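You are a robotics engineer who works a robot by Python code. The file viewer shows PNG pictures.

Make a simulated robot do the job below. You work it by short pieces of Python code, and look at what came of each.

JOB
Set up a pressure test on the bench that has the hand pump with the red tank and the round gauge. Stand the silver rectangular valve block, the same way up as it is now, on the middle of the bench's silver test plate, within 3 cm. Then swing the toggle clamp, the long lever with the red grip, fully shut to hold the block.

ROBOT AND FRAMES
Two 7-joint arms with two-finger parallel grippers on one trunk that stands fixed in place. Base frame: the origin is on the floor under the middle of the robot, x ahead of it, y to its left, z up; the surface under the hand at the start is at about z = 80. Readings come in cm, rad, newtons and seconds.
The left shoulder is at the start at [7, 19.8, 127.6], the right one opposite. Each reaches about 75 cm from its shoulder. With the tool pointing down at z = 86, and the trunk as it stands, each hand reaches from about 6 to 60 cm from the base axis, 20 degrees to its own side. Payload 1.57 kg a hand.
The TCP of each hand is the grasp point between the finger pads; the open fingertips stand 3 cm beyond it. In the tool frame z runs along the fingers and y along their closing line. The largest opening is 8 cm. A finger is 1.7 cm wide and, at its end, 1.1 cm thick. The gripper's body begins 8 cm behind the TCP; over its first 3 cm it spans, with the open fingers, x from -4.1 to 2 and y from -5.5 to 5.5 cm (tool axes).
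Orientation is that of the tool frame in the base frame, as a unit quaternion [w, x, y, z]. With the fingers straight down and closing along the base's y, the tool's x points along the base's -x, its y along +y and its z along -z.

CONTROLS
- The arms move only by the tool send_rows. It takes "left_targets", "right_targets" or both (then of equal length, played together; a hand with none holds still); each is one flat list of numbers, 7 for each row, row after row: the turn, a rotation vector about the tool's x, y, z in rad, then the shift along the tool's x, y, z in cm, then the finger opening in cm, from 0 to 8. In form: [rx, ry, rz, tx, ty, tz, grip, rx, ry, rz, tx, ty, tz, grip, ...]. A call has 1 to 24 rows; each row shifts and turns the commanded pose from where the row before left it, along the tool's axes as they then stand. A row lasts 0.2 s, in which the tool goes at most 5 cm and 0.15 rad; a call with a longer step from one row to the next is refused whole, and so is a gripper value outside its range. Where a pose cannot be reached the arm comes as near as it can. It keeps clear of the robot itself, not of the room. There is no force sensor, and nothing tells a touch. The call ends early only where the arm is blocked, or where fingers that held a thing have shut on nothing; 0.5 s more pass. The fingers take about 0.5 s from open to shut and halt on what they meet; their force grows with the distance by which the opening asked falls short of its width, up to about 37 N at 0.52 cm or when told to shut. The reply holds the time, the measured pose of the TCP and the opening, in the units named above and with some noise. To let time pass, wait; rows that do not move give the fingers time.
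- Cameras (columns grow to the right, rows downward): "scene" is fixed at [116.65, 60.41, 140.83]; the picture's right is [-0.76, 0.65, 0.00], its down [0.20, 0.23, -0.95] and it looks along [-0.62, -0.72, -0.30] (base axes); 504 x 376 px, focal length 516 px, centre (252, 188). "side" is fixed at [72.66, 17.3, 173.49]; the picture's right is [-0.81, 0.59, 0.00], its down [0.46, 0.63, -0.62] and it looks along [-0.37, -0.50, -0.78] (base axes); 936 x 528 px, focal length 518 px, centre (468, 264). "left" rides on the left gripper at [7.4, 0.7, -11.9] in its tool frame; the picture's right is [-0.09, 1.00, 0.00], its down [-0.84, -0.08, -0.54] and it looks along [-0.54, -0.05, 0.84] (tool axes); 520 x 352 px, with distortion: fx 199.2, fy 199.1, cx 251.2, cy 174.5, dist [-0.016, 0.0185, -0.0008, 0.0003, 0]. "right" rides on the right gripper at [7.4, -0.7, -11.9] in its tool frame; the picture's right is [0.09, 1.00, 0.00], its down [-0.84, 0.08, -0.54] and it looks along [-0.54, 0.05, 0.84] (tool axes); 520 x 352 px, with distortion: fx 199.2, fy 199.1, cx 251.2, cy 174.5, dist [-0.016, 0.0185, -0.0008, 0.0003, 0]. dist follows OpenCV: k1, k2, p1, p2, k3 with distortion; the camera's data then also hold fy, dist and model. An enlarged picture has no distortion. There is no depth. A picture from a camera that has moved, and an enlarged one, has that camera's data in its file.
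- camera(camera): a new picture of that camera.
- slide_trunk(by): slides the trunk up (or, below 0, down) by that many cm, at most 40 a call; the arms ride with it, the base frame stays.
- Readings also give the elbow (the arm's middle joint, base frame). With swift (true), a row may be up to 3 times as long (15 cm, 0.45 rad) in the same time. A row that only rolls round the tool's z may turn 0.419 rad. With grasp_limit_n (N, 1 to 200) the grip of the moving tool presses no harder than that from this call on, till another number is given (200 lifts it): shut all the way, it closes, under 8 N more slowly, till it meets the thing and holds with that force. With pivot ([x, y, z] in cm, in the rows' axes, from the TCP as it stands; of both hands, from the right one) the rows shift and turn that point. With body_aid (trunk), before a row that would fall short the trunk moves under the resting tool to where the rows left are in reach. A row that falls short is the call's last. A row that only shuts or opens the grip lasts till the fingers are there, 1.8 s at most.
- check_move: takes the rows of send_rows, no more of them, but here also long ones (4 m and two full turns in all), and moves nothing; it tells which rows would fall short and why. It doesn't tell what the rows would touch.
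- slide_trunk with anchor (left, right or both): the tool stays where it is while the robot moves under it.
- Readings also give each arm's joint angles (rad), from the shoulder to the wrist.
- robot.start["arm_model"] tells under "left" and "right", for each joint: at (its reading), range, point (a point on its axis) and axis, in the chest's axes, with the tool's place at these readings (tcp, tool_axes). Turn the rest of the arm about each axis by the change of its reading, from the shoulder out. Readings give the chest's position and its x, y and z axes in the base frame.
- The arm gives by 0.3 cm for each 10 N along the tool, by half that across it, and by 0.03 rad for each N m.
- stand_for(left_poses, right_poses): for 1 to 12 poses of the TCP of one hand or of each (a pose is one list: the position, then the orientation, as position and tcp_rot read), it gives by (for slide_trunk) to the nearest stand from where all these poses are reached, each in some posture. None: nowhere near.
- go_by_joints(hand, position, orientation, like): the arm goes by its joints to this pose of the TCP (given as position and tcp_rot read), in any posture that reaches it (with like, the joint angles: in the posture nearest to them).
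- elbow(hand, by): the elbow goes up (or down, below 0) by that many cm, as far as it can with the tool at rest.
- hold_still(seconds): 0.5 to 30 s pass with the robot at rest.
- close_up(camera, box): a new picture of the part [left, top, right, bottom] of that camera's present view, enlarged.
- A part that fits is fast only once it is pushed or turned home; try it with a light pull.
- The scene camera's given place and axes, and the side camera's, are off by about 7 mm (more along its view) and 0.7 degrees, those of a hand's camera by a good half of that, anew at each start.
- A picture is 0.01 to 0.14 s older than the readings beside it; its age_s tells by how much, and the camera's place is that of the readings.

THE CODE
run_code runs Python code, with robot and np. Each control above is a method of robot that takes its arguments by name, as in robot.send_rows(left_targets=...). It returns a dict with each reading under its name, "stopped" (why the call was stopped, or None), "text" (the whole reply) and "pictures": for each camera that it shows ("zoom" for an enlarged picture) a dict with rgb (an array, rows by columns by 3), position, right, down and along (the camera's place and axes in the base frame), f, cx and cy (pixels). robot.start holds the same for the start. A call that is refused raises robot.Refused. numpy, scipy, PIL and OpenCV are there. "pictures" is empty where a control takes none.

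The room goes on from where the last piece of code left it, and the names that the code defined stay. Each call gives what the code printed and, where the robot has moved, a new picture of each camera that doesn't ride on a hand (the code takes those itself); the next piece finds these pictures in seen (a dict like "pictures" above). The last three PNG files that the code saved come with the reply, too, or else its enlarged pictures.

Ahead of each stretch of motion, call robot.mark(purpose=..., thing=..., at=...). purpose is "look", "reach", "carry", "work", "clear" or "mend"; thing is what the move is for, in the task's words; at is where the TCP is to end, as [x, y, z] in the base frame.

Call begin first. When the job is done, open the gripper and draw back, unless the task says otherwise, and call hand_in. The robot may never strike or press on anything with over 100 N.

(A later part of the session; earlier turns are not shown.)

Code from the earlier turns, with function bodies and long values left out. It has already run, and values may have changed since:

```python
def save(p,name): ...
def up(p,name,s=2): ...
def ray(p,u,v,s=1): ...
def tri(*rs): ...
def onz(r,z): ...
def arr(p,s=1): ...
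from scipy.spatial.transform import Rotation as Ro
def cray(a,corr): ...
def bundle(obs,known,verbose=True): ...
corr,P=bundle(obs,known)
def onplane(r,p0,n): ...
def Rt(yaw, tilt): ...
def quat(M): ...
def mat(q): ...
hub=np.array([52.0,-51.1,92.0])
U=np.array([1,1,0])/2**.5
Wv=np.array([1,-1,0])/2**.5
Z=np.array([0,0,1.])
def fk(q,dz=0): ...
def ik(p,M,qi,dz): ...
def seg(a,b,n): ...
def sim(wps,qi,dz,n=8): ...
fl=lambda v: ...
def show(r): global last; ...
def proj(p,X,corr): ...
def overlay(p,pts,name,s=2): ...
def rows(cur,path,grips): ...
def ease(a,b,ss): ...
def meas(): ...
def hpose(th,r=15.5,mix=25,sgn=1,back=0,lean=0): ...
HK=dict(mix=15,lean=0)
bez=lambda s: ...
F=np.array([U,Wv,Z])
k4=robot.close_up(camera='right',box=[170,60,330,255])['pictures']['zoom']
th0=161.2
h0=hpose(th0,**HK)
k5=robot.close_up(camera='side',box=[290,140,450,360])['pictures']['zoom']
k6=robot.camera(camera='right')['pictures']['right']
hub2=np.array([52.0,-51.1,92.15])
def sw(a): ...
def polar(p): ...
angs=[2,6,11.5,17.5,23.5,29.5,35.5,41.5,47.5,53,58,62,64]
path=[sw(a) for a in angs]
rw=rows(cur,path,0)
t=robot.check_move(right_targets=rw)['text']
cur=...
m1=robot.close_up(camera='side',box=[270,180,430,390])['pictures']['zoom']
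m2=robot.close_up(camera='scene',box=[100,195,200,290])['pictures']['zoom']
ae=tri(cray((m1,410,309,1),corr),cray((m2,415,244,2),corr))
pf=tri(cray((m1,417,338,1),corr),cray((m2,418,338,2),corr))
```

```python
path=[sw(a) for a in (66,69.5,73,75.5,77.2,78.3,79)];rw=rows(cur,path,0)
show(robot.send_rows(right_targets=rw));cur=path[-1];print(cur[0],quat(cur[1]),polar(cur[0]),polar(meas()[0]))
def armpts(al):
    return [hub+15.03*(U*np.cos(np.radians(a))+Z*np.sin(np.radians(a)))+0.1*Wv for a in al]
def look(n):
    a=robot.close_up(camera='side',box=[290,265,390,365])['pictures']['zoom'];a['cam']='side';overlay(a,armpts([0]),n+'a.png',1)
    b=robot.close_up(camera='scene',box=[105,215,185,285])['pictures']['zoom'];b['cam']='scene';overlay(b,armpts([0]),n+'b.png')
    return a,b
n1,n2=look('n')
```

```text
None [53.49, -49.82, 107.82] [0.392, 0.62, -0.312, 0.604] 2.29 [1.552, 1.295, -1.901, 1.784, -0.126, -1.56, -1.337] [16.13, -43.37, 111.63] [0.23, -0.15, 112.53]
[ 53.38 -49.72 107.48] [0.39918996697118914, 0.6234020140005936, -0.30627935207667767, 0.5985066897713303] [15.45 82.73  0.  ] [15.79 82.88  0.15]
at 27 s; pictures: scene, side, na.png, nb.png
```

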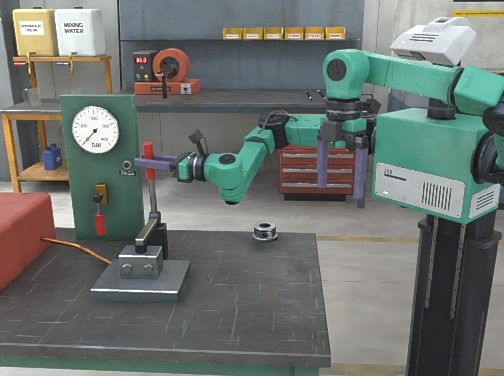

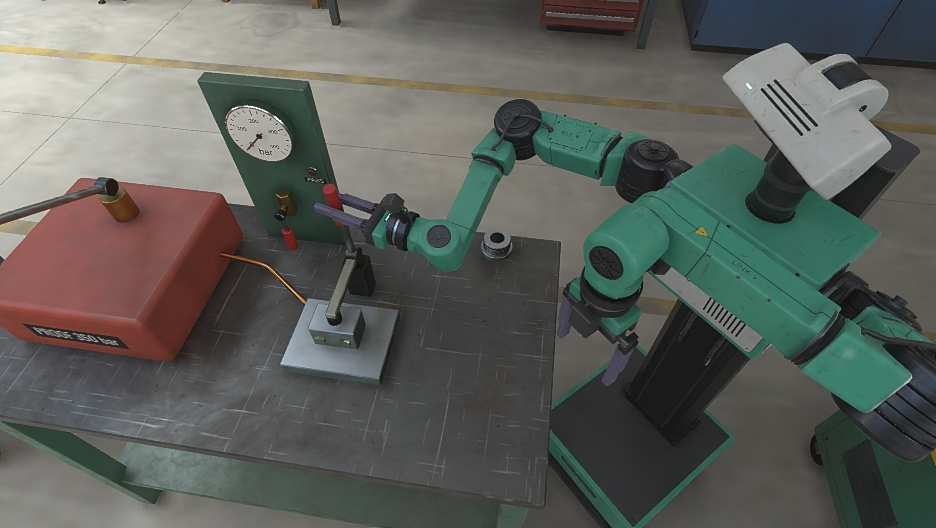

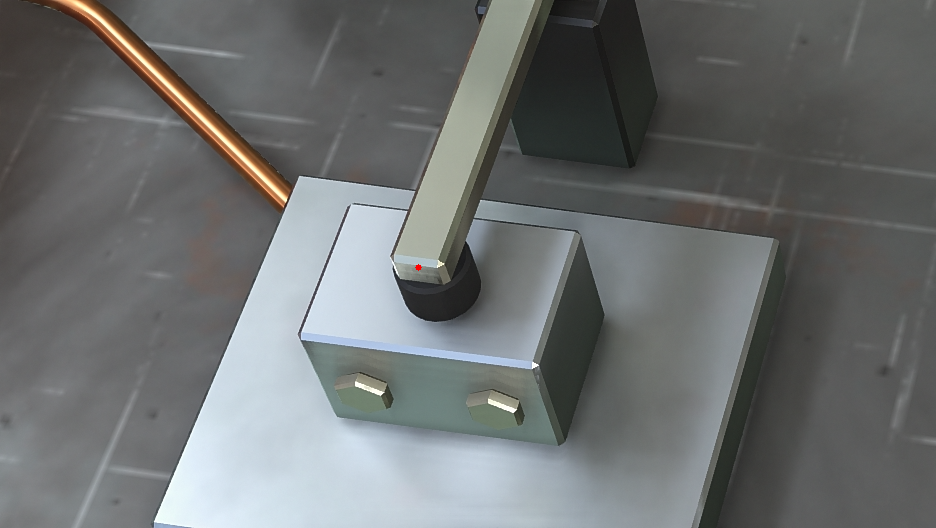

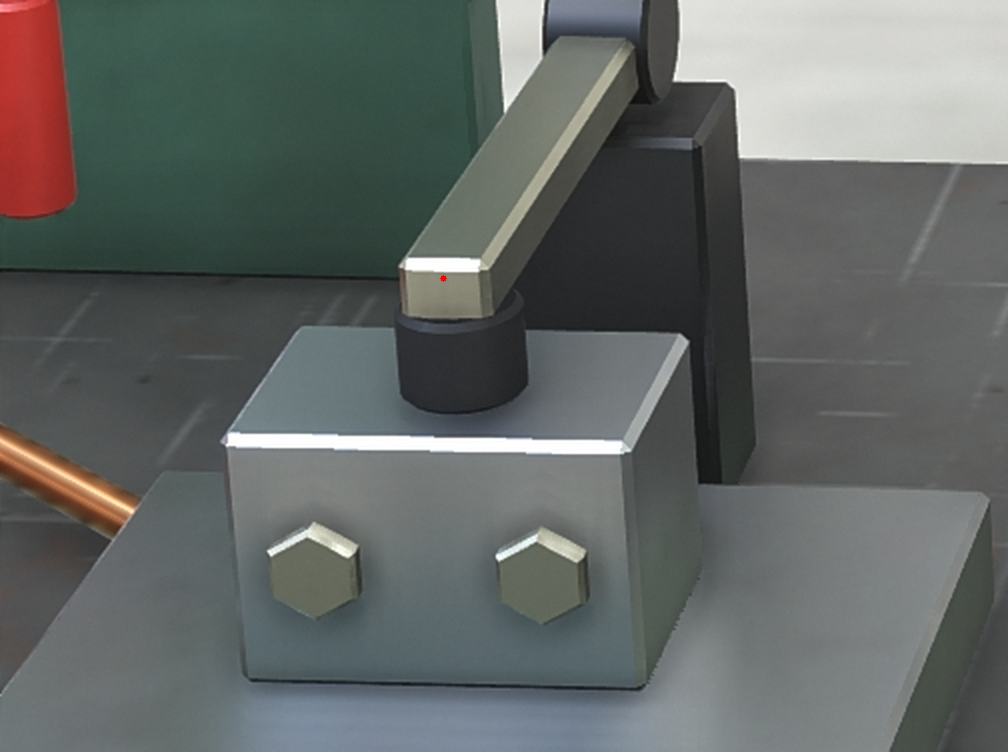

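```python
print('pad front',tri(cray((n1,432,321,1),corr),cray((n2,455,412,2),corr)))
path=[sw(a) for a in (80,81)]
show(robot.send_rows(right_targets=rows(cur,path,0)));cur=path[-1];print(cur[0],quat(cur[1]),polar(cur[0]),polar(meas()[0]))
o1,o2=look('o')
```

```text
pad front (array([ 62.92, -40.22,  89.03]), [0.08, 0.07])
None [53.5, -49.83, 107.8] [0.403, 0.62, -0.305, 0.601] 2.29 [1.548, 1.276, -1.906, 1.765, -0.131, -1.571, -1.356] [16.71, -42.72, 111.62] [0.1, -0.19, 112.66]
[ 53.76 -49.34 107.4 ] [0.41060210112932793, 0.6257667777131629, -0.2939204142105811, 0.5945020139317835] [15.45 80.73 -0.  ] [15.77 82.87  0.16]
at 28 s; pictures: scene, side, oa.png, ob.png
```

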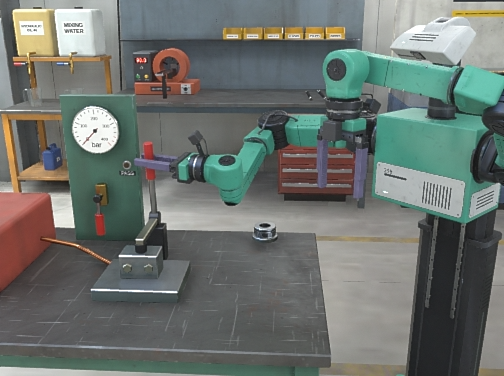

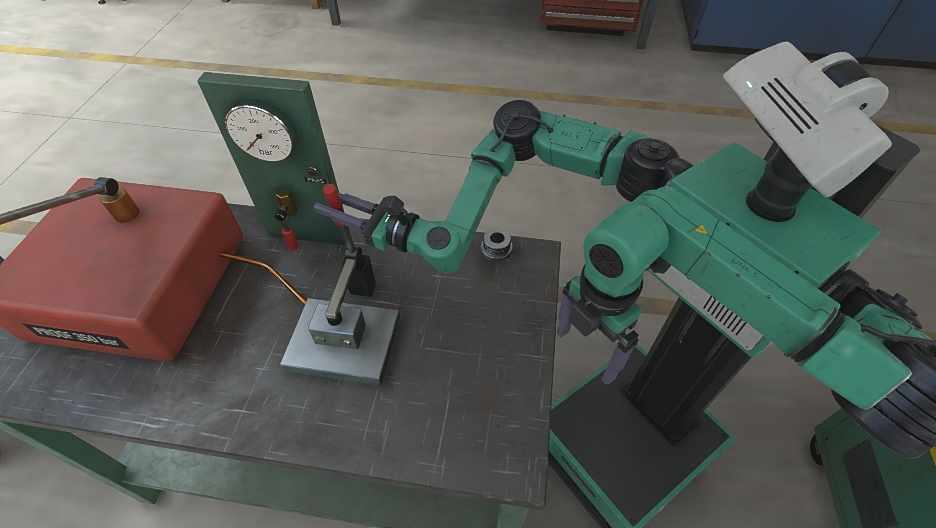

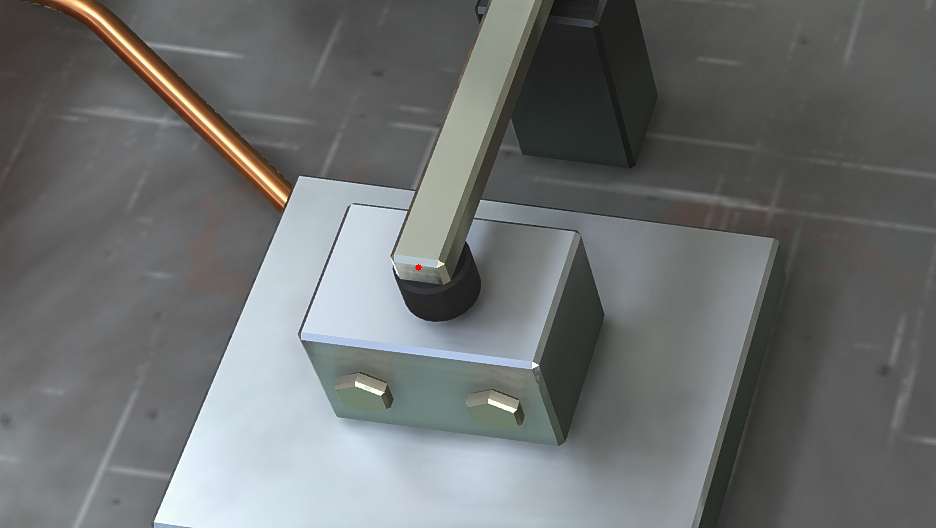

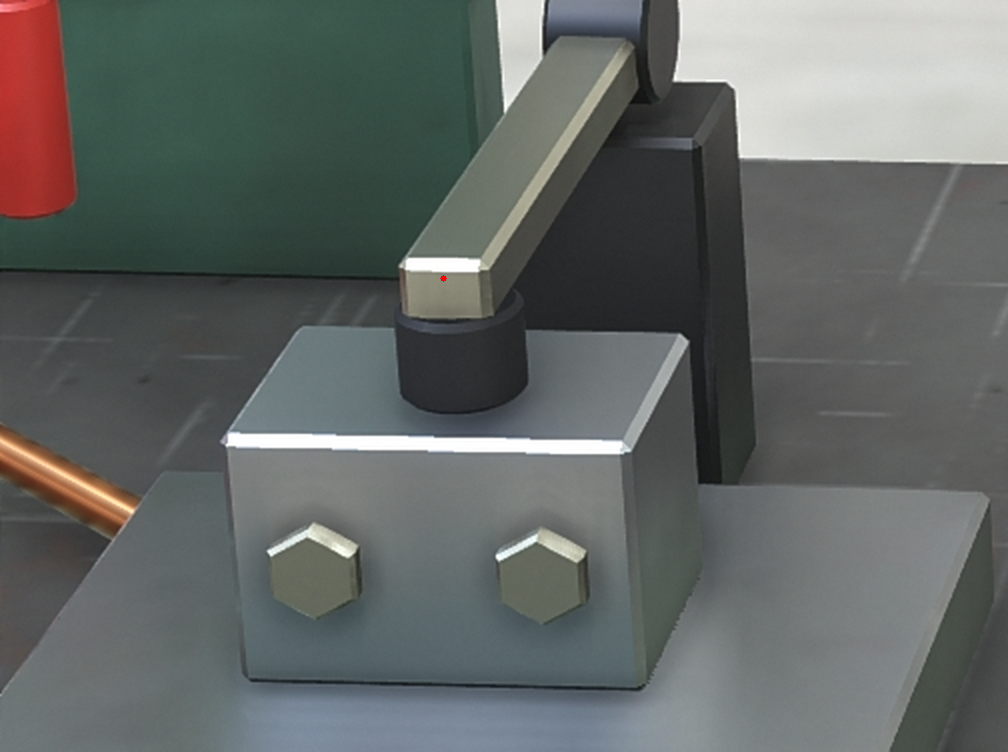

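```python
z=cur[1][:,2]
path=[(cur[0]-d*z-U*u+Z*h,cur[1]) for d,u,h in ((1,0,0),(3.5,.2,0),(6.5,.6,.2),(9.5,1.5,.6),(11.7,2.5,1),(12.5,3,1.2))]
rw=[0,0,0,0,0,0,6.5]+rows(cur,path,8)
t=robot.check_move(right_targets=rw)['text'];print(t)
if t.startswith('every row'):
    robot.mark(purpose='clear',thing='toggle clamp lever with the red grip',at=fl(path[-1][0]))
    show(robot.send_rows(right_targets=rw));cur=path[-1]
q1,q2=look('q')
```

```text
every row is in reach
None [45.5, -40.55, 107.82] [0.409, 0.627, -0.294, 0.594] 8.01 [1.478, 1.339, -1.89, 2.234, -0.188, -1.977, -1.419] [15.08, -43.4, 111.13] [0.3, -0.06, 112.57]
at 30 s; pictures: scene, side, qa.png, qb.png
```

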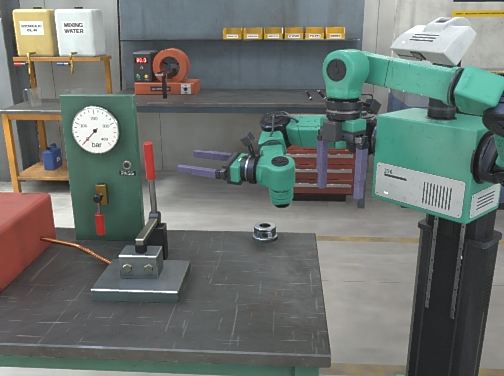

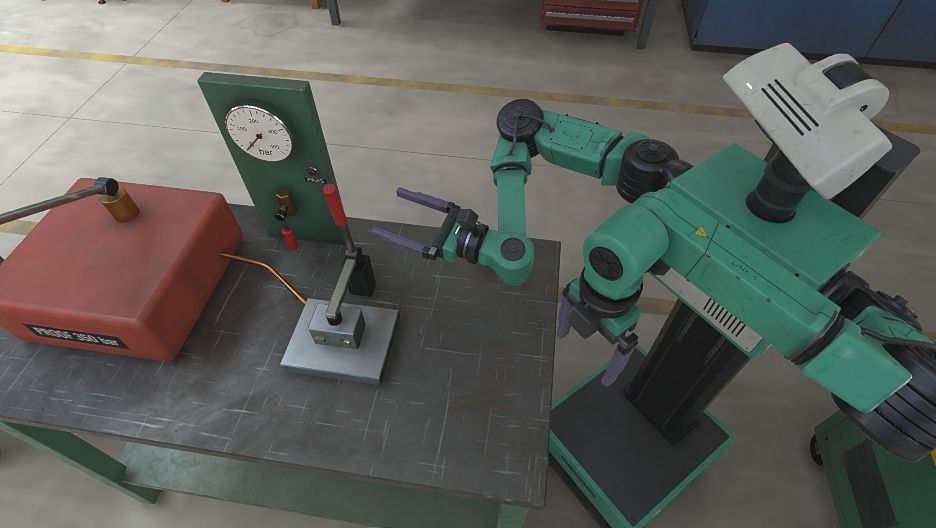

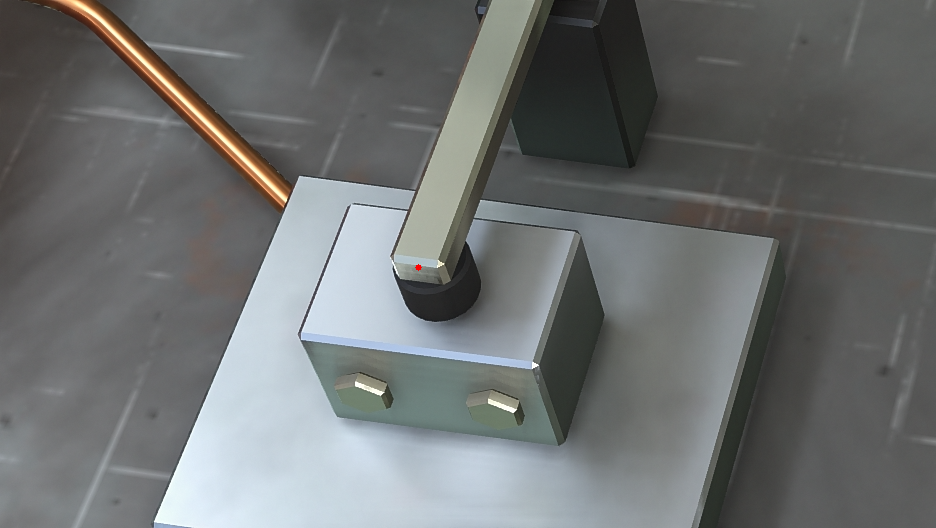

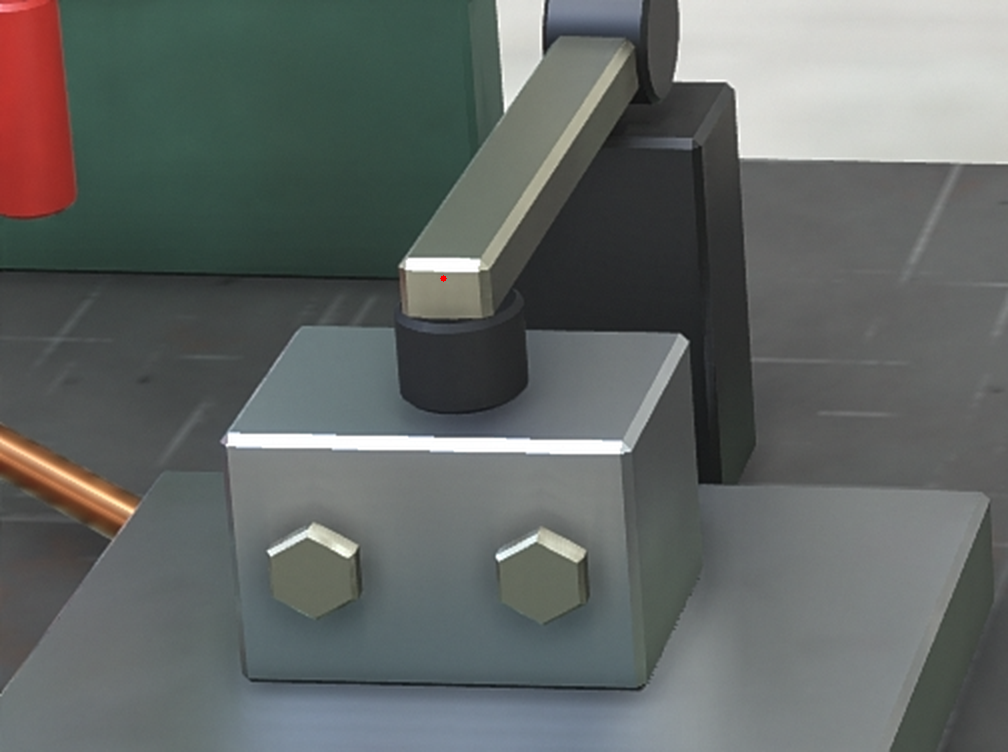

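Request:
hand_in()

```text
Handed in.
```

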